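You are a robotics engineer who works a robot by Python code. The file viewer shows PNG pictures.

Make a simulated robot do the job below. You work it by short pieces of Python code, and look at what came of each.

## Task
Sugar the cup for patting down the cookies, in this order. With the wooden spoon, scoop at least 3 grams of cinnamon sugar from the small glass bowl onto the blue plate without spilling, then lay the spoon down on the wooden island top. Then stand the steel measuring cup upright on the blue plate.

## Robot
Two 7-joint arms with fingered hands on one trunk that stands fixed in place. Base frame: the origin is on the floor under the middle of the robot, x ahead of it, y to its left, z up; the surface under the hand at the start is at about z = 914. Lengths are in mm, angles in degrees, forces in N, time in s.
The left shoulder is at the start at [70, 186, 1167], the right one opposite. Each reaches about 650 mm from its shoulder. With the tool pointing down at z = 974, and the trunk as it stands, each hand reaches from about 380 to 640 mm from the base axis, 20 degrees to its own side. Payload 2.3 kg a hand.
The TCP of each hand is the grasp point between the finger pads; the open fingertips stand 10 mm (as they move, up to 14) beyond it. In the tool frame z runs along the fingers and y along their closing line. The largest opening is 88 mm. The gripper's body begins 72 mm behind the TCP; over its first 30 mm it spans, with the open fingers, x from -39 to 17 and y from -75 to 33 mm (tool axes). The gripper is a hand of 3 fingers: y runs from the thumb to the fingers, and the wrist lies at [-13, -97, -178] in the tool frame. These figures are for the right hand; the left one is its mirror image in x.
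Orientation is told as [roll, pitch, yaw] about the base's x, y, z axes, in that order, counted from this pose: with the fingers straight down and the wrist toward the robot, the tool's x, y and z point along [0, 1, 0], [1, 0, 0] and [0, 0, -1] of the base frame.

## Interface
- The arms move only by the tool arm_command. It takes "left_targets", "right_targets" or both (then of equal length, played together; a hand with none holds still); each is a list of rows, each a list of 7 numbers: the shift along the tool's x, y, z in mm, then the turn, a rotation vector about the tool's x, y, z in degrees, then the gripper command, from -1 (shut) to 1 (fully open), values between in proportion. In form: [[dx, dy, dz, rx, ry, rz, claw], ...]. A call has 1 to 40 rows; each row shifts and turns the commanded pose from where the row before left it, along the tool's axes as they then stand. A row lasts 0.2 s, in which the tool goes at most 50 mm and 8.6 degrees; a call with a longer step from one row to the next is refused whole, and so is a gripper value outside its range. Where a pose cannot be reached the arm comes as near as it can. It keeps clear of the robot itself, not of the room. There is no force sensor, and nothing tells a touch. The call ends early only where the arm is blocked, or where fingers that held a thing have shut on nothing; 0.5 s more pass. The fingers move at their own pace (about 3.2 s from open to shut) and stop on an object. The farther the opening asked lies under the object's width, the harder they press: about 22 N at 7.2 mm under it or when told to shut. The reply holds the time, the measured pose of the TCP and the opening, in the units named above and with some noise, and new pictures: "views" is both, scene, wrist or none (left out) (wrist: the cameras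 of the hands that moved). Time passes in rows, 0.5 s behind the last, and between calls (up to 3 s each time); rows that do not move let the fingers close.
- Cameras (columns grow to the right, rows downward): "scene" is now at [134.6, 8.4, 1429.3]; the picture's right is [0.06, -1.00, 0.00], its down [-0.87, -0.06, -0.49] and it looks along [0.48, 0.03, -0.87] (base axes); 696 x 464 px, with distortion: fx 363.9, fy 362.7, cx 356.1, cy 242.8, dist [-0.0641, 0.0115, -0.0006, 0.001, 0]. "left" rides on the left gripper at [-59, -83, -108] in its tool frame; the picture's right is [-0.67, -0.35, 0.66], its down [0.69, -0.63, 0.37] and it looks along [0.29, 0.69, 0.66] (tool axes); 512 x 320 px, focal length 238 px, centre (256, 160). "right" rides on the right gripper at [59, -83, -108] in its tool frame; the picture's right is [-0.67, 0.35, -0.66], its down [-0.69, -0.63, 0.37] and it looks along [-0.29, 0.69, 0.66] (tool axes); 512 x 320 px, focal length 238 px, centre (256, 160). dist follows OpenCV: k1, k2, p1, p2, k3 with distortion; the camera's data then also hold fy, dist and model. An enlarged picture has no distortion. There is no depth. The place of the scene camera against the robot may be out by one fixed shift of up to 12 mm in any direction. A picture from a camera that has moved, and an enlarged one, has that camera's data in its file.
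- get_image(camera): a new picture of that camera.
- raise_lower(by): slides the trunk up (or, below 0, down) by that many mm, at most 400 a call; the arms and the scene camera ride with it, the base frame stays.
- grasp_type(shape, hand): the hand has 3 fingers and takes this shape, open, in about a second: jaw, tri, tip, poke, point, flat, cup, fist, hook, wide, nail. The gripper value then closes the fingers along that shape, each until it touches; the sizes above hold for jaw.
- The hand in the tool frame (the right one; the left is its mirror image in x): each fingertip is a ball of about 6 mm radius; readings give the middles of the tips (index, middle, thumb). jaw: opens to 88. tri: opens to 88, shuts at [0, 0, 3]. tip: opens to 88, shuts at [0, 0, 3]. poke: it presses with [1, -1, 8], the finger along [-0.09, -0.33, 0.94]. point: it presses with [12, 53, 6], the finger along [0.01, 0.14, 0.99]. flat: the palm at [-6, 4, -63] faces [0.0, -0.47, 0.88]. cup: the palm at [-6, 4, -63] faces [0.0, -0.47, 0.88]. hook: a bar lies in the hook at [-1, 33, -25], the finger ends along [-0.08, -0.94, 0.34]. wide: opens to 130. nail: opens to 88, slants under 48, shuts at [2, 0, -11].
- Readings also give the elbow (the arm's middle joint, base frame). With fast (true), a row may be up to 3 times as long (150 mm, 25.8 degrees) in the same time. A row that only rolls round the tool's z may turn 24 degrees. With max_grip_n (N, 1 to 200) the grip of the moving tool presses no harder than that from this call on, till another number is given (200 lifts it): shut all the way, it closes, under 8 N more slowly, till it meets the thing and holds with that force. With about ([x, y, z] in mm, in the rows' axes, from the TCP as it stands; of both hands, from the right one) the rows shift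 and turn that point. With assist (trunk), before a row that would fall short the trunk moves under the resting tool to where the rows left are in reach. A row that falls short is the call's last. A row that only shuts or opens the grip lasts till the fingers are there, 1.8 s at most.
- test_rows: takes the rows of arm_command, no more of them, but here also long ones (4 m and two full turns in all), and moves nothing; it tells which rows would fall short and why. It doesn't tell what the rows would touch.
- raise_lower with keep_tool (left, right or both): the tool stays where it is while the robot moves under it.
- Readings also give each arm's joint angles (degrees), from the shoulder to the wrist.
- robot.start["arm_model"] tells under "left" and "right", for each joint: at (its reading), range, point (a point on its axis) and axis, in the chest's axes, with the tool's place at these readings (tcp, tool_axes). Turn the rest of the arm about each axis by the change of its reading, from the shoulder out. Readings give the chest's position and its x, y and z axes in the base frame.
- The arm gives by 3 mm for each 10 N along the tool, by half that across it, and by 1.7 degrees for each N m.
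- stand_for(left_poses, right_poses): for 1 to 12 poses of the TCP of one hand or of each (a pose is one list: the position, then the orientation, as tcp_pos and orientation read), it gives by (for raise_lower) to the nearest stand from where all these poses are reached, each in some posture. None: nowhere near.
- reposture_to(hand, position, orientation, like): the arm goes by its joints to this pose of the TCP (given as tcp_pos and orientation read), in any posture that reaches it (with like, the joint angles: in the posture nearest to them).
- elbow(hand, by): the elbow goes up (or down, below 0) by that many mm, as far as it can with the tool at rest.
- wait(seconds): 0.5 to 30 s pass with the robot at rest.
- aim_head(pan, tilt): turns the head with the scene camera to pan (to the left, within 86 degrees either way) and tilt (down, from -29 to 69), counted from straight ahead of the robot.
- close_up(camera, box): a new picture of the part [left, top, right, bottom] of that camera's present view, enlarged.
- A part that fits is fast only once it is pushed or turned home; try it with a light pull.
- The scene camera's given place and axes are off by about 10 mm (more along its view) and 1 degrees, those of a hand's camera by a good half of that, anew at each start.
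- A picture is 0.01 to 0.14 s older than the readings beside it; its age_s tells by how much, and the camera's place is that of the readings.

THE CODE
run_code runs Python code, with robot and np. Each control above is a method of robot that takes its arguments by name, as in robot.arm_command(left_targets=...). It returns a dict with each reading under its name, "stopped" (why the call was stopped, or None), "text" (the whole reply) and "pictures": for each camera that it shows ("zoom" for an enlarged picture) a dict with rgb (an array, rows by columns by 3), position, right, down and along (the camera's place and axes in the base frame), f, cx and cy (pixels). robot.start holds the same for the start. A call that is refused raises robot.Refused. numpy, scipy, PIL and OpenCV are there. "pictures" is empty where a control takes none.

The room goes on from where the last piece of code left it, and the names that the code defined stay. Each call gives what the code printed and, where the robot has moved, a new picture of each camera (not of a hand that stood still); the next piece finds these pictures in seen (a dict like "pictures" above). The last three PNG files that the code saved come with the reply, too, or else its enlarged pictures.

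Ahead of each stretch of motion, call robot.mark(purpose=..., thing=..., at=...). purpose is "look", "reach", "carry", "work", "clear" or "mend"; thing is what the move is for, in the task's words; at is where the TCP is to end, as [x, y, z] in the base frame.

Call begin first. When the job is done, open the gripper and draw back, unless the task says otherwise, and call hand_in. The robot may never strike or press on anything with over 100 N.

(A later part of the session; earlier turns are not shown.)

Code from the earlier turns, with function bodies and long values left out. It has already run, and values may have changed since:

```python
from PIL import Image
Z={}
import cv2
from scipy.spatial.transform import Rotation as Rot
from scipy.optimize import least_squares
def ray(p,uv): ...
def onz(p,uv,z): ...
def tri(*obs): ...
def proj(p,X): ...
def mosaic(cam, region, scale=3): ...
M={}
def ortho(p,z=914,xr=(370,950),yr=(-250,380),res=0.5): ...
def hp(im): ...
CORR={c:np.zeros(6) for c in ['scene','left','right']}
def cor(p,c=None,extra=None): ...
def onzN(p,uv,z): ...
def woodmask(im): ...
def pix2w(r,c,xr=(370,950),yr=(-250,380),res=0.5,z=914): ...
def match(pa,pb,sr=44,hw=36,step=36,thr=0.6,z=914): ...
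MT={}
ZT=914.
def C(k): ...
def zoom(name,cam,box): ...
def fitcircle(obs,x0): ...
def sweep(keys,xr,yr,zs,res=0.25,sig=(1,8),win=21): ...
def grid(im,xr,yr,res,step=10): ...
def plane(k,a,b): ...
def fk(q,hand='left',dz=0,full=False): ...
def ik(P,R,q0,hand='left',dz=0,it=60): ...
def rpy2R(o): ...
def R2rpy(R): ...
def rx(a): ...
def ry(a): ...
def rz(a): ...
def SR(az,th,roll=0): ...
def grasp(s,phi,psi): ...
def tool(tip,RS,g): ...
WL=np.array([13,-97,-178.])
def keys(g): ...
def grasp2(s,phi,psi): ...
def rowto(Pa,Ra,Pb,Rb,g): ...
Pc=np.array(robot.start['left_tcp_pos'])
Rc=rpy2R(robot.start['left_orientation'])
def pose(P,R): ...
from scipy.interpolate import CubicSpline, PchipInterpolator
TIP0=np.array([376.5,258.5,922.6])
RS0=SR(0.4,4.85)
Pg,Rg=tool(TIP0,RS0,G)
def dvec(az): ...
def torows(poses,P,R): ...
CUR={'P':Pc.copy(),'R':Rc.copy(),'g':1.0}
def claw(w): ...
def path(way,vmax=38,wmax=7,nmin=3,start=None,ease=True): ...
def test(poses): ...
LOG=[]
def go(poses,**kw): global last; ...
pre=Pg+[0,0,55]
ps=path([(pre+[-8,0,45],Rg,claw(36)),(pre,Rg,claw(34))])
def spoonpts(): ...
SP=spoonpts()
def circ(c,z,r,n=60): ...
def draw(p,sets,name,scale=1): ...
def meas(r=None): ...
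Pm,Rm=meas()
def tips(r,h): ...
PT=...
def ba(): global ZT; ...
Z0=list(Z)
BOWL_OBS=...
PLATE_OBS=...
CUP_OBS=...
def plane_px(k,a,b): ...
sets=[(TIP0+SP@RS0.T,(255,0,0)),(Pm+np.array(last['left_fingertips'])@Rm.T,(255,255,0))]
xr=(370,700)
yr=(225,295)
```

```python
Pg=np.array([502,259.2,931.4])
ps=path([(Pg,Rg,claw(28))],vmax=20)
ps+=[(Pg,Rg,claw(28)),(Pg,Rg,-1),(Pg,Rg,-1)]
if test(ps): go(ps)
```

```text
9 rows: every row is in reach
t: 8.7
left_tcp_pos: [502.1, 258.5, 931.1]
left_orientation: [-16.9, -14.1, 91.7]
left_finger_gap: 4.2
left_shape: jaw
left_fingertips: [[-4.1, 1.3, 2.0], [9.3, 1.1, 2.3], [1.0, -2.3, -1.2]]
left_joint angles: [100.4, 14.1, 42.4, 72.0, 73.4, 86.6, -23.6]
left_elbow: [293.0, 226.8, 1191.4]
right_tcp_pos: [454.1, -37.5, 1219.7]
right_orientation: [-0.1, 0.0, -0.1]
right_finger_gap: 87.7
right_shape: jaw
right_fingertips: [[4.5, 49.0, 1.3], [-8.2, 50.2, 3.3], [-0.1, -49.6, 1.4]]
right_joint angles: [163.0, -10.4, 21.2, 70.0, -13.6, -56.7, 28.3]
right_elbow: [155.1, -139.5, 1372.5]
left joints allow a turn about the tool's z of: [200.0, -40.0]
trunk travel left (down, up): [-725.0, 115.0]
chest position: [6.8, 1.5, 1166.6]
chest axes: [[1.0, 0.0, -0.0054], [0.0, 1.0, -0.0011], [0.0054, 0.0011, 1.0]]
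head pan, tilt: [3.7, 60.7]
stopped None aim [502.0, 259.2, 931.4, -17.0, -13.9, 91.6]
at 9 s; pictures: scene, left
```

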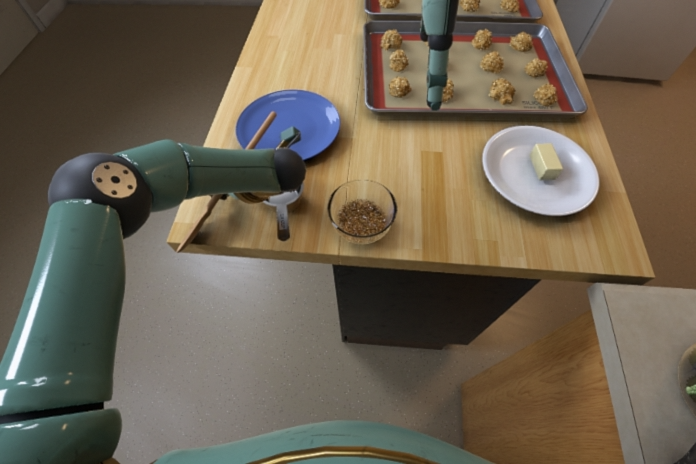

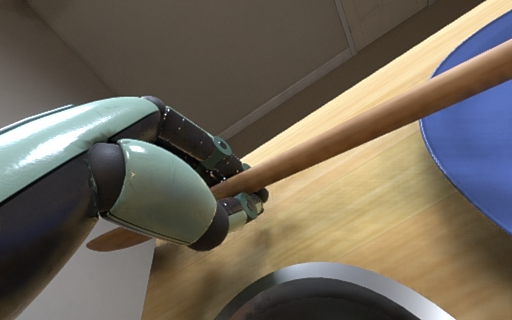

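```python
Z['l_a']=mosaic('left',[60,90,400,300],3);Image.fromarray(Z['l_a']['rgb']).save('a.png')
Z['s_a']=mosaic('scene',[160,80,350,270],5);Image.fromarray(Z['s_a']['rgb']).save('b.png')
Z['r_a']=mosaic('right',[0,0,200,180],4);Image.fromarray(Z['r_a']['rgb']).save('c.png')
```

```text
at 9 s; pictures: a.png, b.png, c.png
```

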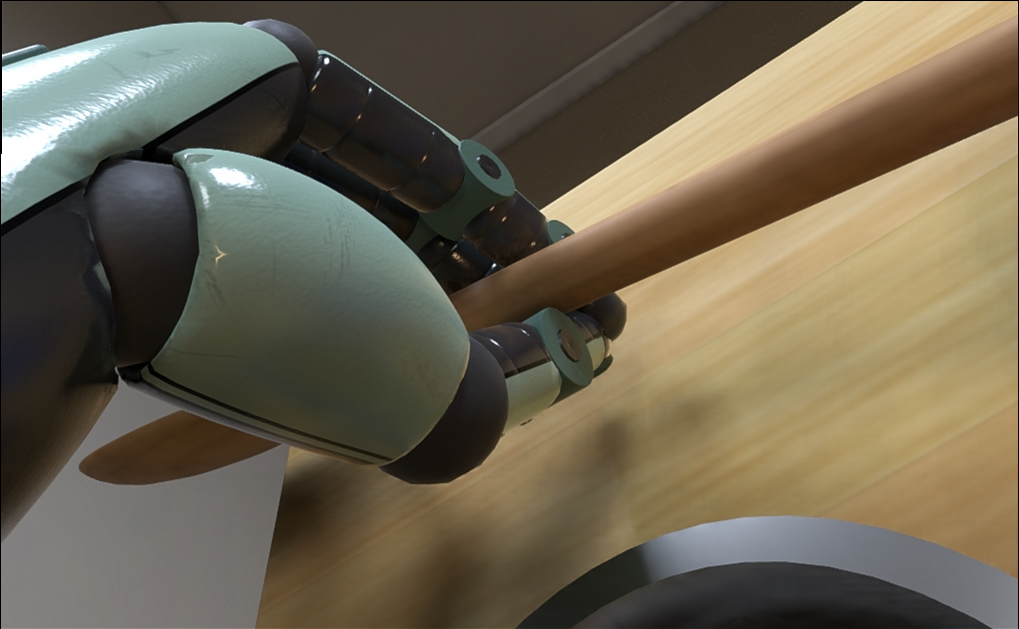

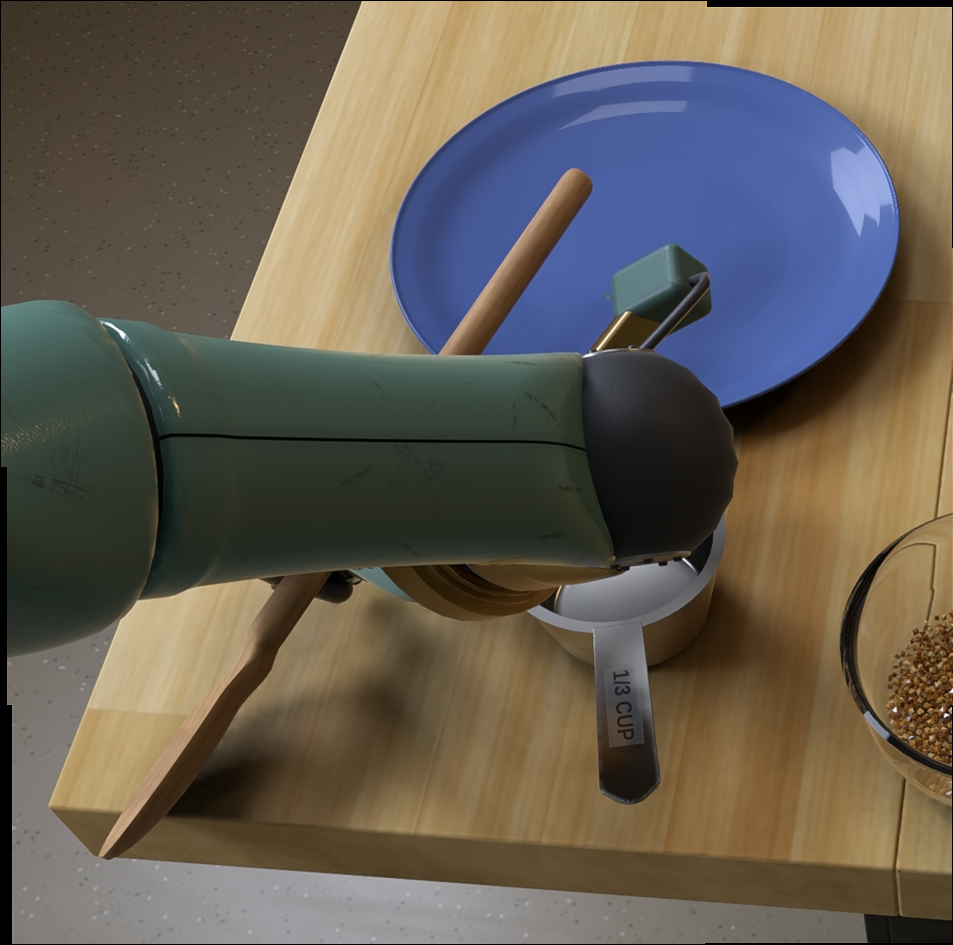

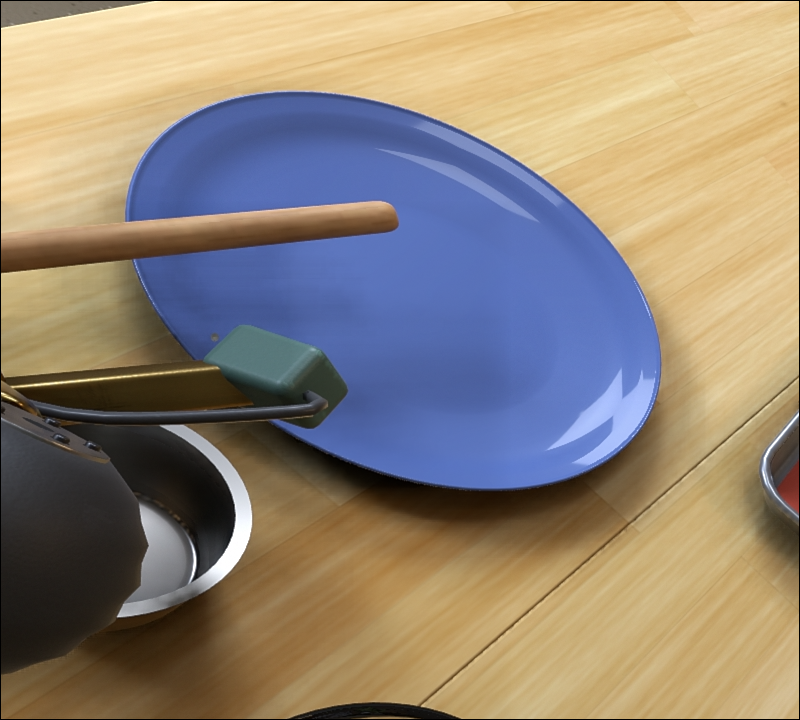

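```python
Pm,Rm=meas()
tp,e1=tri((C('l_a'),(80,467)),(C('s_a'),(104,855)));en,e2=tri((C('s_a'),(577,180)),(C('r_a'),(390,216)))
print(tp,e1,en,e2,np.linalg.norm(en-tp))
u=(en-tp)/np.linalg.norm(en-tp);print('az',np.degrees(np.arctan2(u[1],u[0])),'slope',np.degrees(np.arcsin(u[2])))
tt=Rm.T@(tp-Pm);ut=Rm.T@u;print('tool: tip',tt,'dir',ut,'at x=0',tt-ut*tt[0]/ut[0],-tt[0]/ut[0])
def on_toolx(k,uv,x,P,R):
    o,d=ray(C(k),uv);o=R.T@(o-P);d=R.T@d;return (o+d*(x-o[0])/d[0]).round(1)
P1,R1=meas(LOG[0])
for nm,uv,x in [('idx tip',(249,330),-5),('idx dip',(227,279),-5-7),('idx pip',(166,222),-7-9),('thumb ip',(293,492),-8),('thumb tip',(312,487),1)]: print(nm,on_toolx('l1',uv,x,P1,R1))
for nm,uv,x in [('idx tip',(602,316),-4),('idx dip',(566,238),-12),('idx pip',(489,166),-16),('thumb ip',(569,345),-8),('thumb mcp',(440,415),0)]: print(nm,on_toolx('l_a',uv,x,Pm,Rm))
```

```text
[374.7 295.2 948. ] [0.5, 0.5] [652.9 197.7 972.1] [0.4, 0.4] 295.77406918119107
az -19.313894617192584 slope 4.673705166491623
tool: tip [118.90340347  43.36134158 -42.95386712] dir [-0.93849344 -0.32678415  0.11154458] at x=0 [  0.           1.95908347 -28.82161097] 126.69604175586242
idx tip [-5.  23.5  1.9]
idx dip [-12.   29.3 -10.2]
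idx pip [-16.   31.3 -32.3]
thumb ip [ -8.  -30.7 -16.1]
thumb tip [  1.  -18.9   7.4]
idx tip [-4.   1.9  0.8]
idx dip [-12.    8.9 -13.9]
idx pip [-16.   11.6 -35.2]
thumb ip [ -8.  -15.9 -21.2]
thumb mcp [  0.  -27.8 -43. ]
at 9 s; pictures: none, as the robot has not moved
```

```python
robot.mark(purpose='mend',thing='wooden spoon',at=[float(v) for v in Pg.round()])
ps=[(Pg,Rg,claw(w)) for w in (4,4,8,13,24)]
go(ps)
Z['l_b']=mosaic('left',[60,40,512,320],2.5);Image.fromarray(Z['l_b']['rgb']).save('a.png')
Z['s_b']=mosaic('scene',[160,80,350,270],5);Image.fromarray(Z['s_b']['rgb']).save('b.png')
Z['r_b']=mosaic('right',[0,0,200,180],4);Image.fromarray(Z['r_b']['rgb']).save('c.png')
```

```text
t: 10.6
left_tcp_pos: [502.1, 258.5, 931.2]
left_orientation: [-16.9, -14.1, 91.7]
left_finger_gap: 24.5
left_shape: jaw
left_fingertips: [[-5.4, 18.5, 3.2], [9.1, 16.5, 3.4], [0.3, -18.2, 2.0]]
left_joint angles: [100.4, 14.1, 42.4, 72.0, 73.4, 86.6, -23.6]
left_elbow: [293.0, 226.8, 1191.4]
right_tcp_pos: [454.2, -37.4, 1219.6]
right_orientation: [-0.1, 0.0, -0.1]
right_finger_gap: 87.7
right_shape: jaw
right_fingertips: [[4.5, 49.0, 1.3], [-8.2, 50.2, 3.3], [-0.1, -49.6, 1.4]]
right_joint angles: [162.9, -10.4, 21.2, 69.9, -13.6, -56.8, 28.3]
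right_elbow: [155.1, -139.5, 1372.5]
left joints allow a turn about the tool's z of: [200.0, -40.0]
trunk travel left (down, up): [-725.0, 115.0]
chest position: [6.8, 1.5, 1166.7]
chest axes: [[1.0, 0.0, -0.0054], [0.0, 1.0, -0.0011], [0.0054, 0.0011, 1.0]]
head pan, tilt: [3.7, 60.7]
stopped None aim [502.0, 259.2, 931.4, -17.0, -13.9, 91.6]
at 11 s; pictures: scene, left, a.png, b.png, c.png
```

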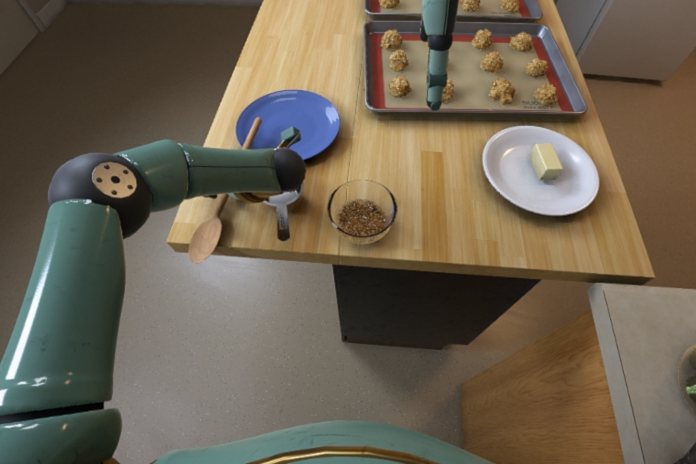

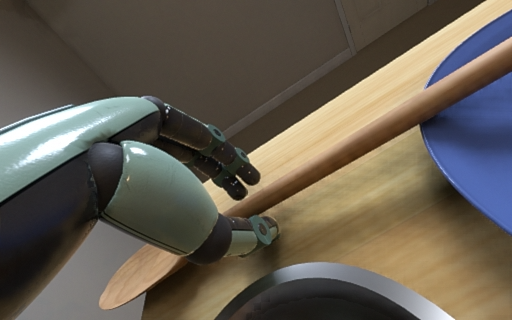

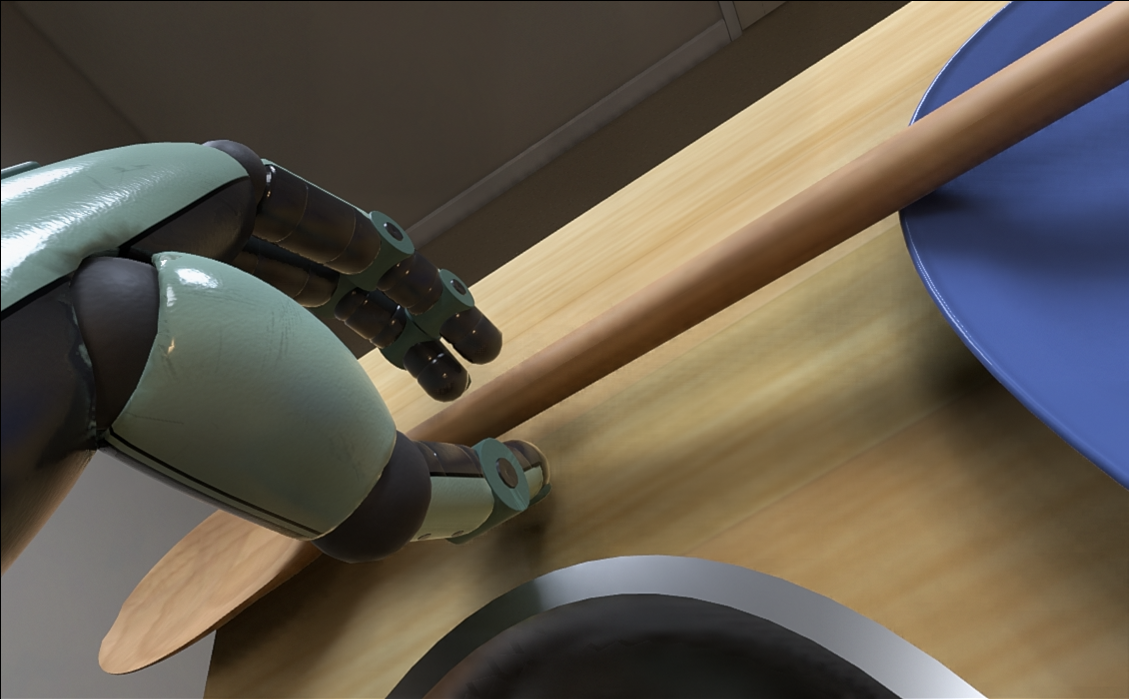

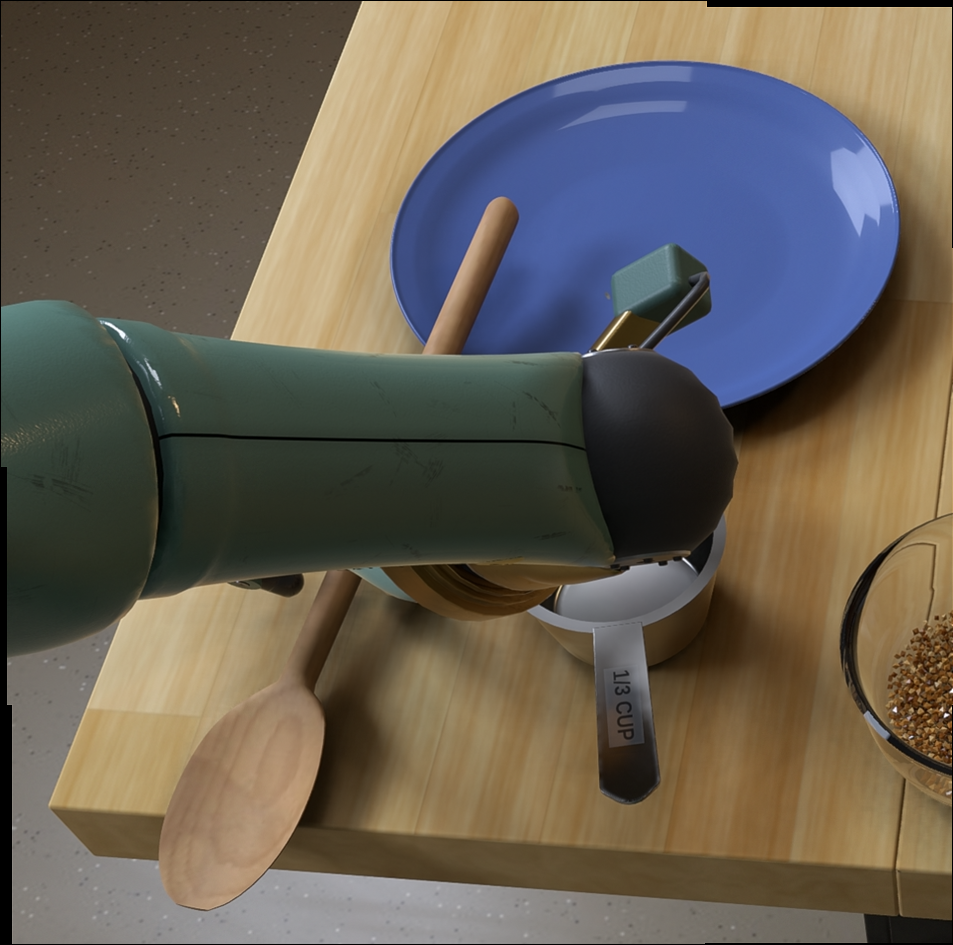

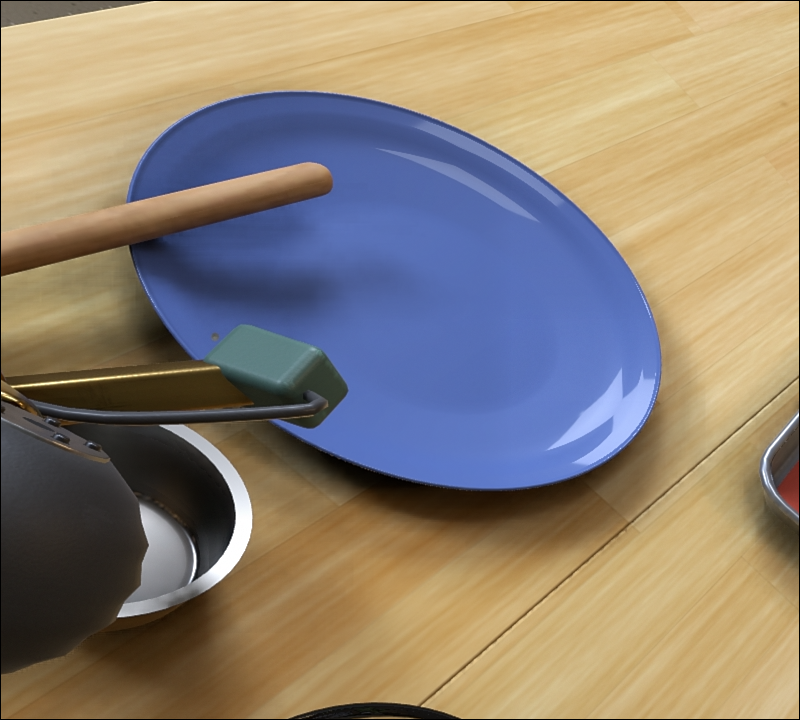

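```python
for k in ['l_b','s_b','r_b']: M[k]=Z.pop(k)
for a,b in [('s0','l_b'),('l0','l_b')]:
    MT[a,b]=match(M[a],M[b],sr=20,hw=24,step=14,thr=0.55);print(len(MT[a,b]))
for a,b in [('s0','s_b'),('r0','r_b')]:
    MT[a,b]=match(M[a],M[b],sr=10,hw=30,step=40,thr=0.6);print(len(MT[a,b]))
PT+=[('l_b',tips(last,'left')[0],(480,342),1.5),('l_b',tips(last,'left')[1],(446,381),1.5),('s_b',tips(last,'left')[1],(287,580),1.5)]
ba()
for k in Z0: Z[k]['extra']=M[k[0]+'0']['extra']
from scipy.ndimage import map_coordinates
def edge_snap(p,uv,nrm,rng):
    if '_lab' not in p: p['_lab']=cv2.GaussianBlur(cv2.cvtColor(p['rgb'],cv2.COLOR_RGB2LAB).astype(np.float32)*[1,3,2],(0,0),1.0)
    L=p['_lab'];t=np.arange(-rng,rng+0.01,0.5);out=[];ok=[]
    for a,n in zip(uv,nrm):
        q=a+t[:,None]*n
        if q.min()<3 or q[:,0].max()>L.shape[1]-4 or q[:,1].max()>L.shape[0]-4: out.append(a);ok.append(False);continue
        v=np.stack([map_coordinates(L[...,c],[q[:,1],q[:,0]],order=1) for c in range(3)],1)
        g=np.linalg.norm(np.gradient(v,axis=0),axis=1);i=g.argmax();out.append(q[i]);ok.append(0<i<len(t)-1 and g[i]>1.2)
    return np.array(out),np.array(ok)
def handle_edges(k,a,b,hw0,hw1,rng=7,n=14):
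    p=Z[k] if k in Z else M[k];a=np.array(a,float);b=np.array(b,float);d=(b-a)/np.linalg.norm(b-a);nn=np.array([-d[1],d[0]]);pts=[]
    t=np.linspace(0,1,n)
    for s in (1,-1):
        uv=a+t[:,None]*(b-a)+s*(hw0+(hw1-hw0)*t)[:,None]*nn;q,ok=edge_snap(p,uv,[nn]*n,rng);pts.append(q[ok])
    return np.vstack(pts)
def raysN(p,uv):
    d=np.outer((uv[:,0]-p['cx'])/p['f'],p['right'])+np.outer((uv[:,1]-p['cy'])/p['f'],p['down'])+p['along'];return p['position'],d/np.linalg.norm(d,axis=1)[:,None]
def fit_handle(E,x0):
    def res(x):
        A=np.array([500,x[0],x[1]]);u=SR(x[2],x[3])[:,0];r=[]
        for k,uv in E:
            o,d=raysN(C(k),uv);n=np.cross(d,u);n/=np.linalg.norm(n,axis=1)[:,None];m=np.cross(n,d)
            s=(m@(o-A))/(m@u);r.append(abs(n@(o-A))-(x[4]+x[5]*s/100))
        return np.concatenate(r)
    s=least_squares(res,x0,loss='soft_l1',f_scale=0.3);return s.x.round(2),np.median(abs(res(s.x))).round(2)
EC=[('l_b',handle_edges('l_b',(490,412),(1080,52),25,33)),('s_b',handle_edges('s_b',(308,668),(343,585),15,16,5)),('s_b',handle_edges('s_b',(447,345),(497,228),17,17,5)),('r_b',handle_edges('r_b',(10,251),(295,186),20,18,5))]
print('now',fit_handle(EC,[256,932,-8,7,5.3,.5]))
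EA=[('l1',handle_edges('l1',(350,548),(880,184),22,27,7)),('l0',handle_edges('l0',(376,406),(552,605),10,11,4)),('r0',handle_edges('r0',(10,163),(195,98),16,15,4)),('s3',handle_edges('s3',(240,195),(288,10),15,15,4)),('s4',handle_edges('s4',(106,445),(167,195),17,17,4))]
print('first',fit_handle(EA,[257.5,932,0,6,5.3,.5]))
print(fitcircle(BOWL_OBS,[460,20,965,53])[0],fitcircle(PLATE_OBS+[('l_b',[(899,220),(930,305),(1000,385),(1100,468),(960,45)])],[670,170,935,100]),fitcircle(CUP_OBS+[('l_b',[(650,555),(500,594),(800,585),(900,637),(420,660)])],[500,160,955,38]))
print('tip',tri((C('l_b'),(100,662)),(C('s_b'),(192,908))))
```

```text
37
35
19
94
{'scene': array([ 0.09, -7.22,  9.4 ,  0.25, -0.43, -1.07]), 'left': array([ 4.79,  3.17,  8.34,  0.13, -0.22, -0.  ]), 'right': array([-0.28,  3.78,  2.36,  0.02, -0.31,  0.37])} 914.8876649383191
s0 l0 456 [0.11 0.03]
s0 r0 559 [0.09 0.02]
l0 r0 377 [0.1  0.03]
s0 l1 92 [0.2  0.06]
l0 l1 88 [0.17 0.05]
s0 s1 264 [0.1  0.02]
r0 r1 218 [0.09 0.01]
s0 l_b 37 [0.12 0.03]
l0 l_b 35 [0.1  0.02]
s0 s_b 19 [0.17 0.03]
r0 r_b 94 [0.11 0.03]
l1 [0.4 0.3]
l1 [1.4 0.4]
l0 [-1.8  0. ]
l0 [-0.7 -0. ]
r0 [0.9 0.4]
r0 [-1.2 -0.4]
s1 [ 0.4 -1. ]
l_b [ 1.7 -0.6]
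l_b [1.6 0.5]
s_b [1.4 0.2]
{'s0': array([-0.  ,  0.11,  0.05,  0.01, -0.  , -0.01]), 'l0': array([-0.16, -0.08,  0.02,  0.06, -0.04,  0.03]), 'r0': array([-0.02,  0.06, -0.06, -0.  ,  0.  ,  0.  ]), 'l1': array([ 0.22,  0.29,  0.1 , -0.09,  0.03, -0.06]), 'r1': array([ 0.03, -0.03,  0.07, -0.  , -0.  ,  0.  ]), 's1': array([ 0.01, -0.11, -0.05, -0.01, -0.  , -0.  ]), 'l_b': array([-0.01, -0.18, -0.07,  0.04, -0.  ,  0.03]), 's_b': array([-0.01, -0.01,  0.01,  0.  , -0.  , -0.01]), 'r_b': array([-0.01,  0.  ,  0.  ,  0.  , -0.01,  0.01])}
now (array([257.56, 930.41,  -8.85,   6.3 ,   5.83,   0.25]), np.float64(0.07))
first (array([257.28, 930.23,   0.58,   5.43,   5.57,   0.51]), np.float64(0.1))
[465.2  23.2 966.9  53.1] (array([669.2, 180.8, 935.3,  99. ]), array([ 0.2,  0.9, -0.5, -0.2,  0.2,  1. ,  0.3,  0.2, -0.3, -0.7, -0.9,  0.4, -0.3,  0.1, -0.3, -0.4, -0.5,  1.1, -0.7, -0.2, -1. , -0.1, -0.2, -0.4,  0.8, -0.1,  0. ,  0.7,  0.3, -0. ,  0.5])) (array([503.2, 160.2, 953.7,  38.8]), array([ 0.3, -1.3, -0.2, -0.1, -0.8, -0.3,  0.2,  0.1, -0.6, -0.5,  0.2,  0.7,  0.1, -0.4,  0.3,  0.4,  0.2, -0.7,  0.3,  0.6, -0. ,  0.3,  0.6,  0.2,  0.1,  0.3]))
tip (array([368.6, 271.4, 920.8]), [4.6, 4.6])
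at 11 s; pictures: none, as the robot has not moved
```

```python
Pm,Rm=meas();off=CUR['P']-Pm;print(off)
RS1=SR(-8.85,6.3);A=np.array([500,257.56,930.41])+RS1[:,0]*(-7)
Rg=RS1@grasp2(126,4,14)[1];Pg=A-Rg@np.array([0.5,0,2.9])+off
ps=path([(Pg,Rg,claw(24))],wmax=6);ps+=[(Pg,Rg,claw(24)),(Pg,Rg,-1),(Pg,Rg,-1)]
robot.mark(purpose='mend',thing='wooden spoon',at=[float(v) for v in Pg.round()])
if test(ps): go(ps,max_grip_n=6)
Z['l_c']=mosaic('left',[60,40,512,320],2.5);Image.fromarray(Z['l_c']['rgb']).save('a.png')
Z['s_c']=mosaic('scene',[160,80,350,270],5);Image.fromarray(Z['s_c']['rgb']).save('b.png')
Z['r_c']=mosaic('right',[0,0,200,180],4)
```

```text
[-0.1  0.7  0.2]
8 rows: every row is in reach
t: 13.7
left_tcp_pos: [492.5, 258.3, 933.3]
left_orientation: [-10.6, -14.0, 83.1]
left_finger_gap: 7.5
left_shape: jaw
left_fingertips: [[-4.8, 8.2, 3.1], [9.3, 7.7, 2.9], [0.0, -11.8, 2.4]]
left_joint angles: [103.5, 16.8, 41.6, 78.4, 72.8, 84.9, -30.2]
left_elbow: [291.6, 240.0, 1199.5]
right_tcp_pos: [454.1, -37.4, 1219.6]
right_orientation: [-0.1, 0.0, -0.1]
right_finger_gap: 87.7
right_shape: jaw
right_fingertips: [[4.5, 49.0, 1.3], [-8.2, 50.2, 3.3], [-0.1, -49.6, 1.4]]
right_joint angles: [163.0, -10.3, 21.2, 70.0, -13.6, -56.7, 28.3]
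right_elbow: [155.1, -139.5, 1372.5]
left joints allow a turn about the tool's z of: [190.0, -40.0]
trunk travel left (down, up): [-725.0, 115.0]
chest position: [6.8, 1.6, 1166.6]
chest axes: [[1.0, 0.0, -0.0054], [0.0, 1.0, -0.0012], [0.0054, 0.0012, 1.0]]
head pan, tilt: [3.7, 60.7]
stopped None aim [492.9, 258.6, 932.7, -10.5, -13.9, 82.7]
at 14 s; pictures: scene, left, a.png, b.png
```

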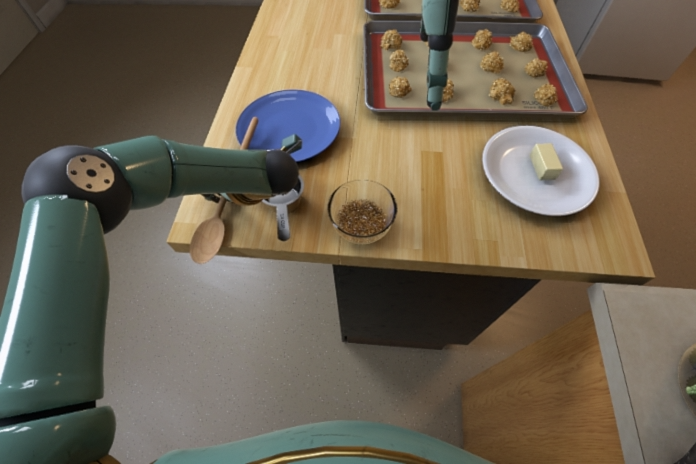

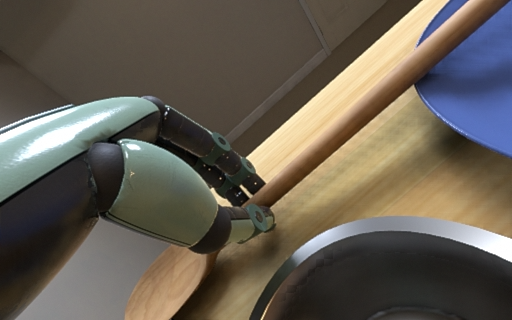

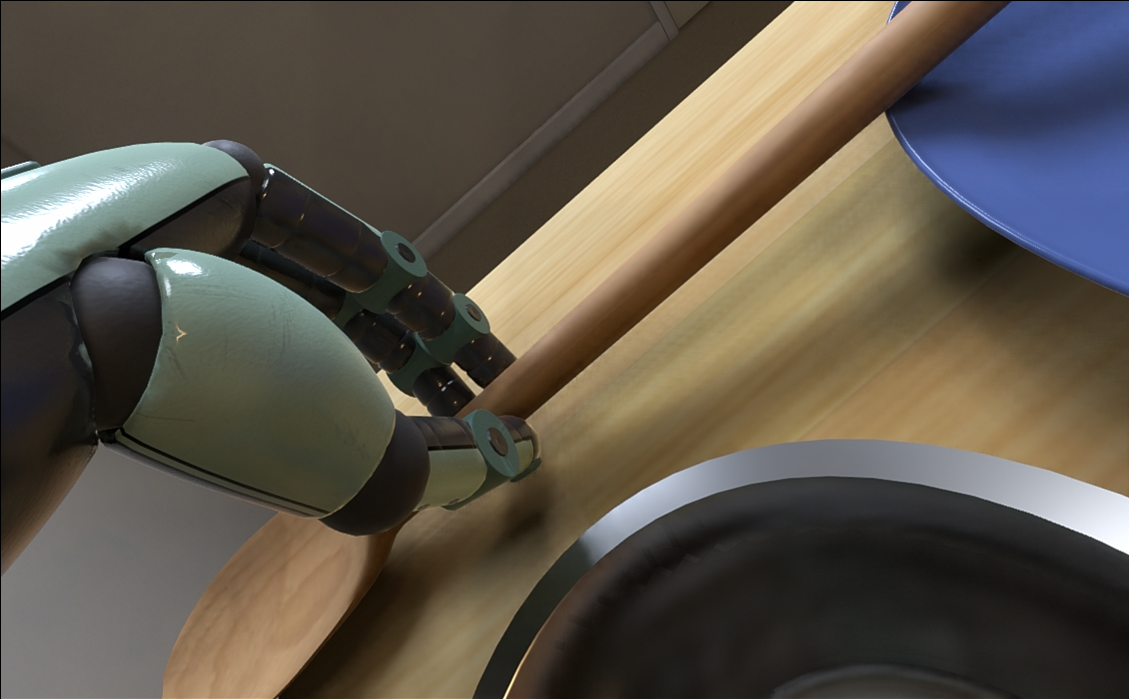

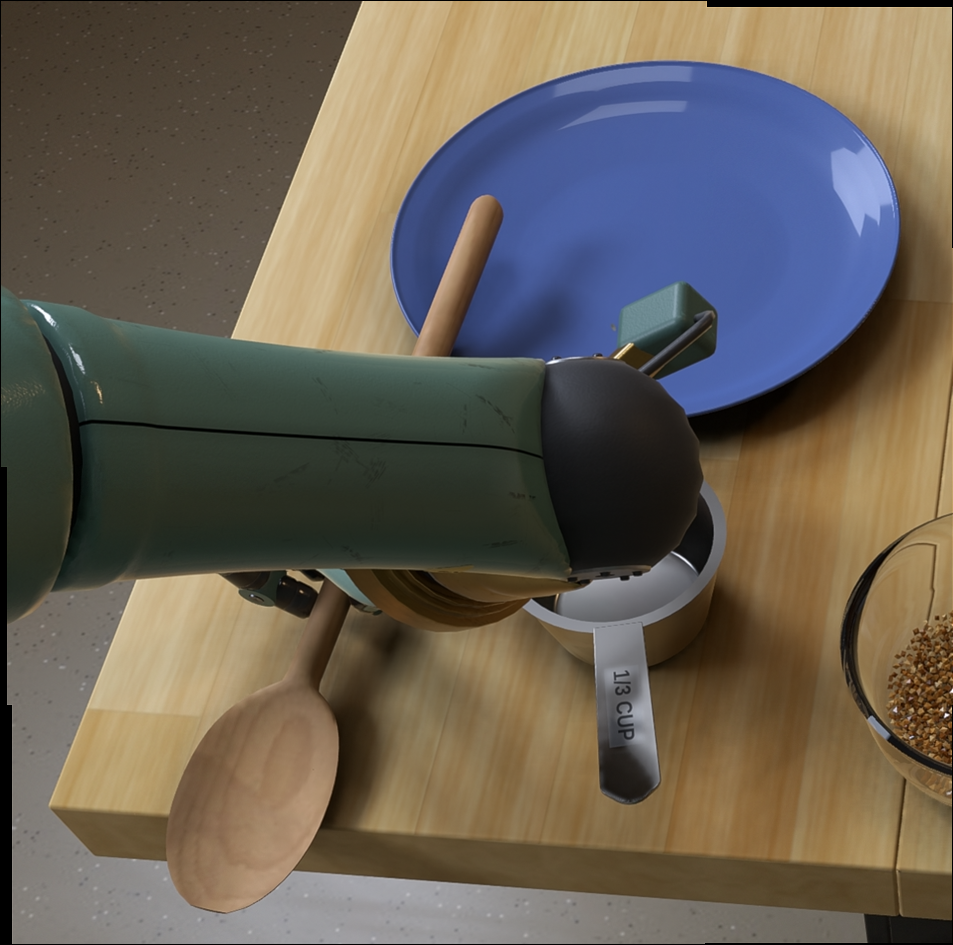

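```python
def V(k): return Z[k] if k in Z else M[k]
def snap_poly(k,pts,rng=5,per=3):
    pts=np.array(pts,float);t=np.r_[0,np.cumsum(np.linalg.norm(np.diff(pts,axis=0),axis=1))]
    f=CubicSpline(t,pts);tt=np.linspace(0,t[-1],per*len(pts));d=f(tt,1);d/=np.linalg.norm(d,axis=1)[:,None]
    q,ok=edge_snap(V(k),f(tt),np.stack([-d[:,1],d[:,0]],1),rng);return q[ok]
HEAD={
'A':[('s3',snap_poly('s3',[(205,235),(172,264),(150,310),(141,360),(146,395),(163,415),(190,416),(222,395),(250,352),(266,300),(266,260),(252,232)])),
     ('lh',snap_poly('lh',[(117,140),(124,200),(160,275),(215,335),(280,378),(345,388),(388,362),(398,315),(375,240),(320,165),(250,110),(185,88)])),
     ('l1',snap_poly('l1',[(62,690),(100,648),(150,607),(195,585),(225,585)]))],
'C':[('s_b',snap_poly('s_b',[(265,688),(222,719),(183,775),(162,835),(163,880),(180,905),(208,909),(250,878),(295,818),(320,760),(325,720)])),
     ('l_b',snap_poly('l_b',[(210,517),(165,557),(125,602),(102,645),(103,669),(130,671),(190,637),(250,593),(295,552)],3))],
'D':[('s_c',snap_poly('s_c',[(268,687),(222,717),(185,772),(167,835),(173,885),(198,910),(228,911),(275,878),(318,818),(338,758),(332,714)])),
     ('l_c',snap_poly('l_c',[(270,520),(225,560),(185,618),(164,670),(163,690)],4)),('l_c',snap_poly('l_c',[(282,690),(315,650),(347,600),(368,560)],3))]}
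ED=[('l_c',handle_edges('l_c',(540,375),(920,30),25,31,7)),('s_c',handle_edges('s_c',(305,668),(326,615),16,16,5)),('s_c',handle_edges('s_c',(436,345),(483,222),17,17,5))]
HAND={'A':EA,'C':EC,'D':ED}
# shape: length, half width, superellipse exponent, egg, rim height at tip, at neck, sag, r at s=126, taper
SHP=np.array([86,23.3,2.1,0,2,0,0,5.65,0.4])
def outline(sh,n=240):
    a=np.linspace(0,2*np.pi,n);c=np.sign(np.cos(a))*abs(np.cos(a))**(2/sh[2]);s=np.sign(np.sin(a))*abs(np.sin(a))**(2/sh[2])
    u=np.maximum(sh[0]/2*(1-c),1.0)-1.0;return np.stack([u,sh[1]*s*(1+sh[3]*c),sh[4]+(sh[5]-sh[4])*u/sh[0]+sh[6]*(1-c*c)],1)
def spoon_res(tip,RS,sh,head,hand):
    r=[];X=tip+outline(sh)@RS.T;u=RS[:,0]
    for k,uv in head:
        p=C(k);q=proj(p,X);a=q[:-1];d=q[1:]-a
        t=(((uv[:,None]-a)*d).sum(2)/((d*d).sum(1)+1e-9)).clip(0,1);e=uv[:,None]-(a+t[...,None]*d);D=np.linalg.norm(e,axis=2);i=D.argmin(1);j=np.arange(len(uv))
        r.append(D[j,i]*np.sign(e[j,i,0]*d[i,1]-e[j,i,1]*d[i,0])*((X[i]-p['position'])@p['along'])/p['f'])
    for k,uv in hand:
        o,d=raysN(C(k),uv);n=np.cross(d,u);n/=np.linalg.norm(n,axis=1)[:,None];m=np.cross(n,d)
        s=(m@(o-tip))/(m@u);r.append(abs(n@(o-tip))-(sh[7]+sh[8]*(s-126)/100))
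    return np.concatenate(r)
x0=np.r_[SHP,376,256.5,919,0.5,5.4,0, 369,278,916,-8.8,6.3,0, 369,275,916,-7,6.3,12]
def res(x): return np.concatenate([spoon_res(x[9+6*i:12+6*i],SR(*x[12+6*i:15+6*i]),x[:9],HEAD[k],HAND[k]) for i,k in enumerate('ACD')]+[(x[4:7]-[2,0,0])*0.05])
s=least_squares(res,x0,loss='soft_l1',f_scale=0.3);SHP=s.x[:9];print(SHP.round(2),np.median(abs(s.fun)));print(s.x[9:].reshape(3,6).round(2))
xd=s.x[21:27];Pm,Rm=meas()
def inhand(tip,RS,P,R):
    tt=R.T@(tip-P);ut=R.T@RS[:,0];print('handle at tool x=0',(tt-ut*tt[0]/ut[0]).round(2),'s',round(-tt[0]/ut[0],1),'dir',ut.round(3),'tip',tt.round(1),'normal',(R.T@RS[:,2]).round(3))
    return RS.T@(P-tip),RS.T@R
G=inhand(xd[:3],SR(*xd[3:]),Pm,Rm);print('wrist in spoon frame',G[0]+G[1]@WL)
SP=np.vstack([outline(SHP,60),[[u,0,0] for u in range(90,300,15)]])
draw(C('l_c'),[(xd[:3]+SP@SR(*xd[3:]).T,(255,0,0))],'a.png');draw(C('s_c'),[(xd[:3]+SP@SR(*xd[3:]).T,(255,0,0))],'b.png')
```

```text
[83.85 24.16  2.04  0.    3.23  1.72  0.99  5.62  0.46] 0.09677234012077834
[[376.92 256.37 917.93   0.49   5.59  -7.36]
 [371.37 276.2  917.69  -8.5    5.87  -6.69]
 [370.78 271.24 918.17  -6.1    5.37   6.73]]
handle at tool x=0 [ 0.   -0.92  3.51] s 123.6 dir [-0.995  0.036  0.097] tip [122.9  -5.4  -8.5] normal [-0.092  0.124 -0.988]
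wrist in spoon frame [  89.54039786 -116.48657886  166.18712912]
at 14 s; pictures: a.png, b.png
```

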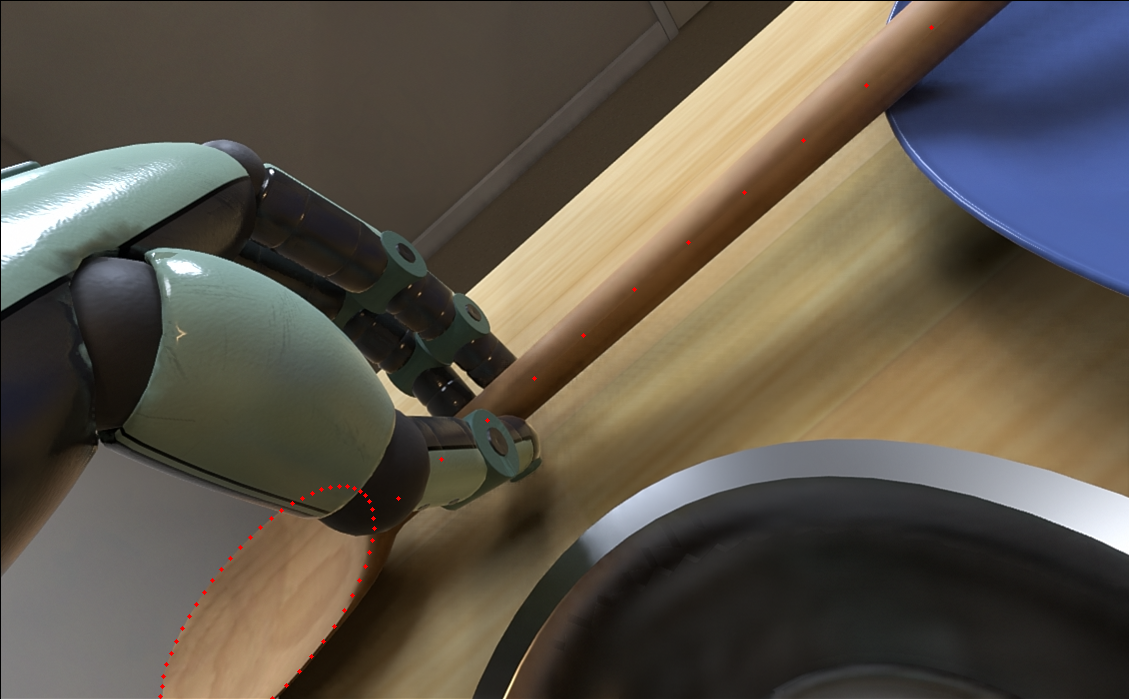

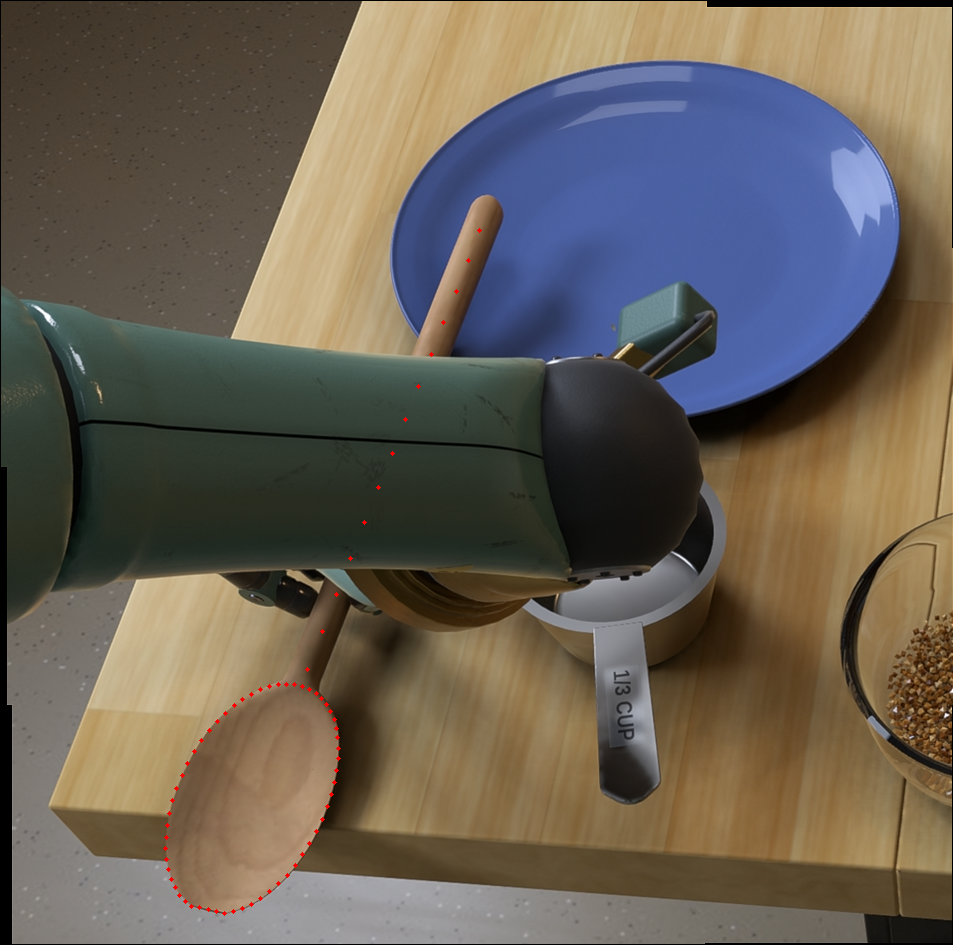

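```python
robot.mark(purpose='carry',thing='wooden spoon',at=[455,-55,1090])
ps=path([(CUR['P']+[0,-2,30],CUR['R'],-1),(CUR['P']+[0,-12,65],CUR['R'],-1)],vmax=16)
if test(ps): go(ps)
Z['l_d']=mosaic('left',[60,40,512,320],2.5);Z['s_d']=mosaic('scene',[140,60,350,270],4)
def spoon_pose(G,P,R):
    RS=R@G[1].T;return P-RS@G[0],RS
tip,RS=spoon_pose(G,*meas())
draw(C('l_d'),[(tip+SP@RS.T,(255,0,0))],'a.png');draw(C('s_d'),[(tip+SP@RS.T,(255,0,0))],'b.png')
```

```text
7 rows: every row is in reach
t: 15.4
left_tcp_pos: [492.9, 245.0, 998.9]
left_orientation: [-10.6, -14.0, 83.1]
left_finger_gap: 6.5
left_shape: jaw
left_fingertips: [[-4.8, 8.2, 3.1], [9.3, 7.7, 2.9], [1.4, -12.4, 2.0]]
left_joint angles: [113.6, 17.1, 44.8, 81.9, 78.3, 90.9, -35.7]
left_elbow: [278.4, 236.0, 1242.4]
right_tcp_pos: [454.2, -37.5, 1219.5]
right_orientation: [-0.1, 0.1, -0.1]
right_finger_gap: 87.7
right_shape: jaw
right_fingertips: [[4.5, 49.0, 1.3], [-8.2, 50.2, 3.3], [-0.1, -49.6, 1.4]]
right_joint angles: [162.9, -10.4, 21.2, 69.9, -13.6, -56.8, 28.3]
right_elbow: [154.2, -135.5, 1373.4]
left joints allow a turn about the tool's z of: [190.0, -50.0]
trunk travel left (down, up): [-725.0, 115.0]
chest position: [6.8, 1.4, 1166.7]
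chest axes: [[1.0, 0.0, -0.0054], [0.0, 1.0, -0.0011], [0.0054, 0.0011, 1.0]]
head pan, tilt: [3.7, 60.7]
stopped None aim [492.9, 246.6, 997.7, -10.5, -13.9, 82.7]
at 15 s; pictures: scene, left, a.png, b.png
```

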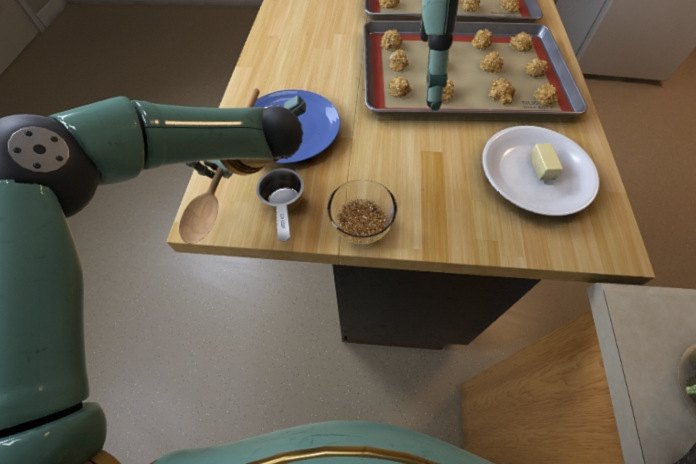

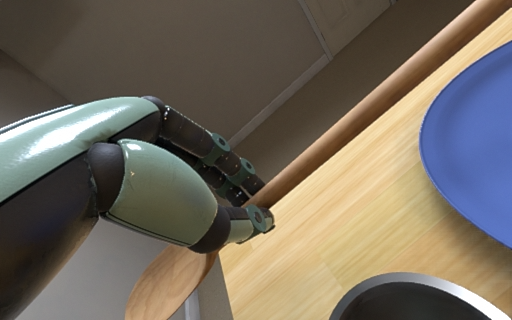

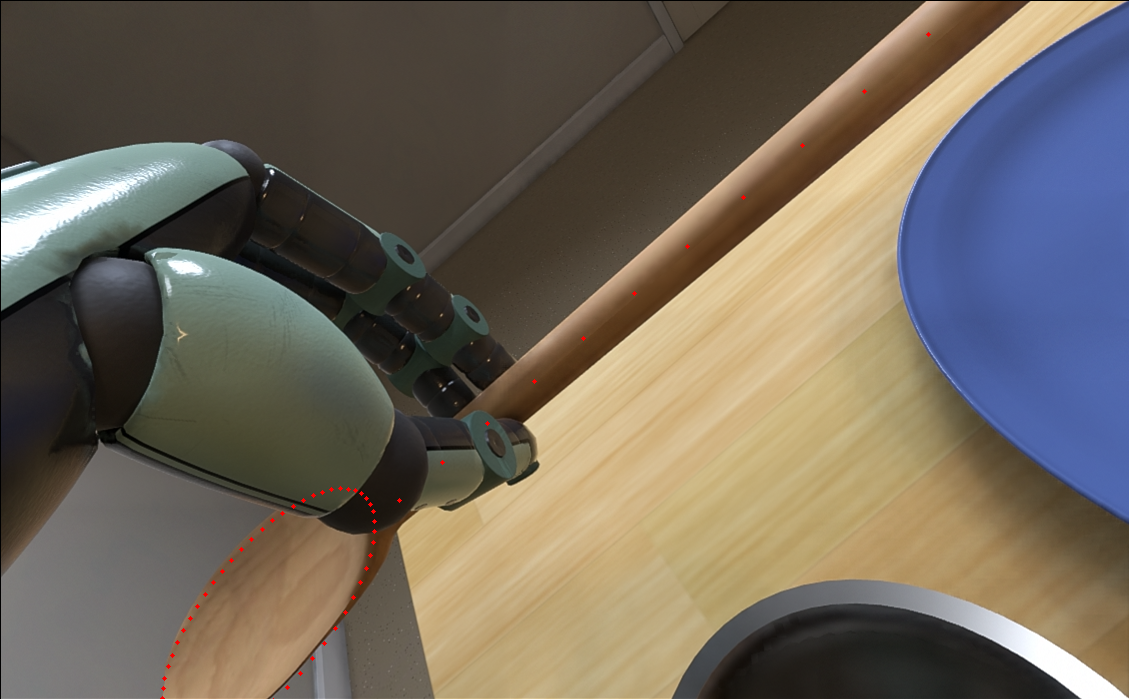

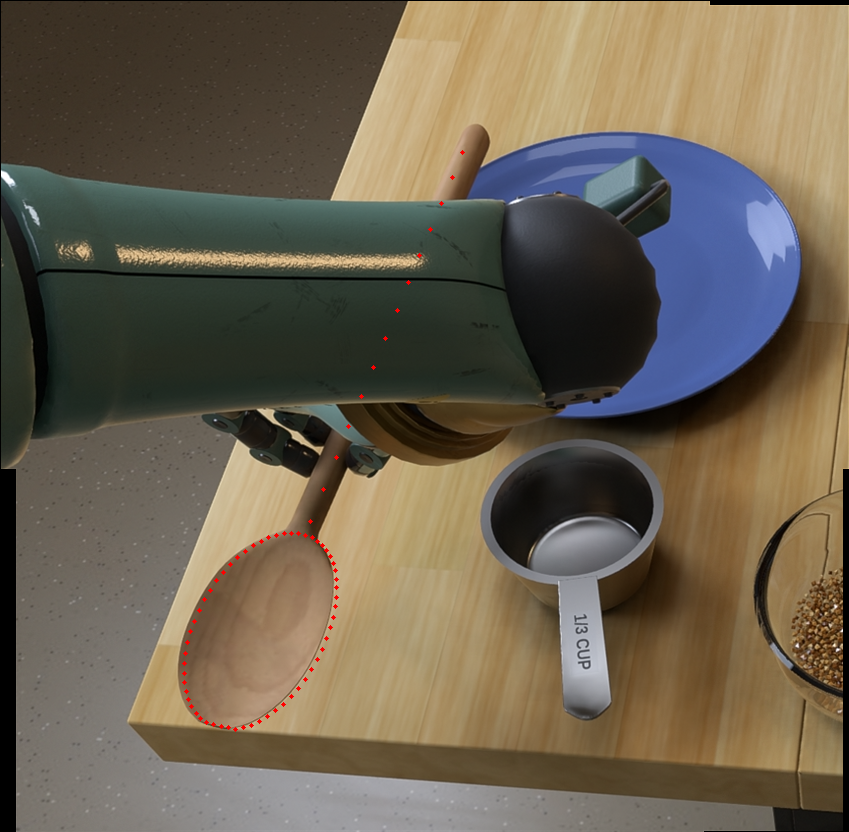

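```python
BC=np.array([465.2,23.2]);ZB=914.9
PROF=np.array([(0,4.5),(26,4.5),(33,8),(37.5,13),(41,19),(44.5,29),(47.5,40),(50,52),(53.2,52)])
def spoon_solid():
    pts=[]
    for rho in (1,0.9,0.75,0.55,0.3,0):
        for a in np.linspace(0,2*np.pi,40,endpoint=False):
            u=max(0,41-42*rho*np.cos(a));v=24.2*rho*np.sin(a);nr=3.2-1.5*u/84
            pts.append((u,v,nr-1.5-8*(1-rho**2)**0.8))
            if rho==1: pts.append((u,v,nr))
    for u in np.arange(70,135,2.):
        for a in np.linspace(np.pi,2*np.pi,5): pts.append((u,5.7*np.cos(a),5.7*np.sin(a)))
    return np.array(pts)
SOL=spoon_solid()
def bowl_clear(tip,RS):
    X=tip+SOL@RS.T;q=np.stack([np.linalg.norm(X[:,:2]-BC,axis=1),X[:,2]-ZB],1)
    a=PROF[:-1];d=PROF[1:]-a;t=(((q[:,None]-a)*d).sum(2)/(d*d).sum(1)).clip(0,1);e=q[:,None]-(a+t[...,None]*d);D=np.linalg.norm(e,axis=2);i=D.argmin(1);j=np.arange(len(q))
    sd=D[j,i]*np.sign(d[i,0]*e[j,i,1]-d[i,1]*e[j,i,0]);front=SOL[:,0]<30
    return sd[front].min(),sd[~front].min()
AZ=-100
def stip(r,h): return np.r_[BC,ZB+h]+r*dvec(AZ)
for r,h in [(12,19),(16,10),(13,6.5),(0,6.3),(-12,6.3),(-22,6.5),(-29,9),(-34,13.5),(-37.5,19),(-41,29),(-44,40),(-45.5,52)]:
    th=next(t for t in np.arange(0,85,0.5) if bowl_clear(stip(r,h),SR(AZ,t))[1]>2.5)
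    print(r,h,th,np.round(bowl_clear(stip(r,h),SR(AZ,th)),1))
def sp(tip,az,th,roll=0,g=-1):
    P,R=tool(tip,SR(az,th,roll),G);return (P,R,g)
def check(ps):
    mn=1e9;low=[]
    for P,R,g in ps:
        tip,RS=spoon_pose(G,P,R);X=tip+np.outer(np.arange(0,300,5),RS[:,0])
        lo=np.array([375,-80,1205]);hi=np.array([520,-15,1400]);mn=min(mn,np.linalg.norm(X-X.clip(lo,hi),axis=1).min());low.append(tip.round())
    print('handle to right hand',round(mn));print(np.array(low).T)
ps=path([sp((430,150,1005),-65,14),sp(stip(-15,85),-96,38),sp(stip(4,58),AZ,57)],vmax=32,wmax=7)
check(ps);test(ps)
```

```text
12 19 52.0 [10.4  2.9]
16 10 61.0 [6.3 2.7]
13 6.5 59.5 [2.9 2.7]
0 6.3 48.5 [2.9 2.7]
-12 6.3 42.5 [3.1 2.6]
-22 6.5 38.0 [3.3 2.9]
-29 9 34.0 [3.4 2.9]
-34 13.5 30.0 [3.1 3. ]
-37.5 19 26.0 [2.8 3.1]
-41 29 19.5 [3. 3.]
-44 40 12.5 [3.2 3. ]
-45.5 52 5.0 [4.5 2.7]
handle to right hand 41
[[ 372.  373.  376.  381.  386.  393.  401.  410.  419.  429.  439.  447.  454.  461.  465.  468.  468.  467.  465.  465.]
 [ 258.  252.  243.  233.  222.  210.  197.  183.  168.  151.  133.  112.   91.   70.   50.   37.   28.   22.   20.   19.]
 [ 983.  985.  987.  990.  992.  995.  997. 1000. 1002. 1005. 1007. 1009. 1010. 1010. 1006.  999.  988.  980.  975.  973.]]
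20 rows: every row is in reach
at 15 s; pictures: scene
```

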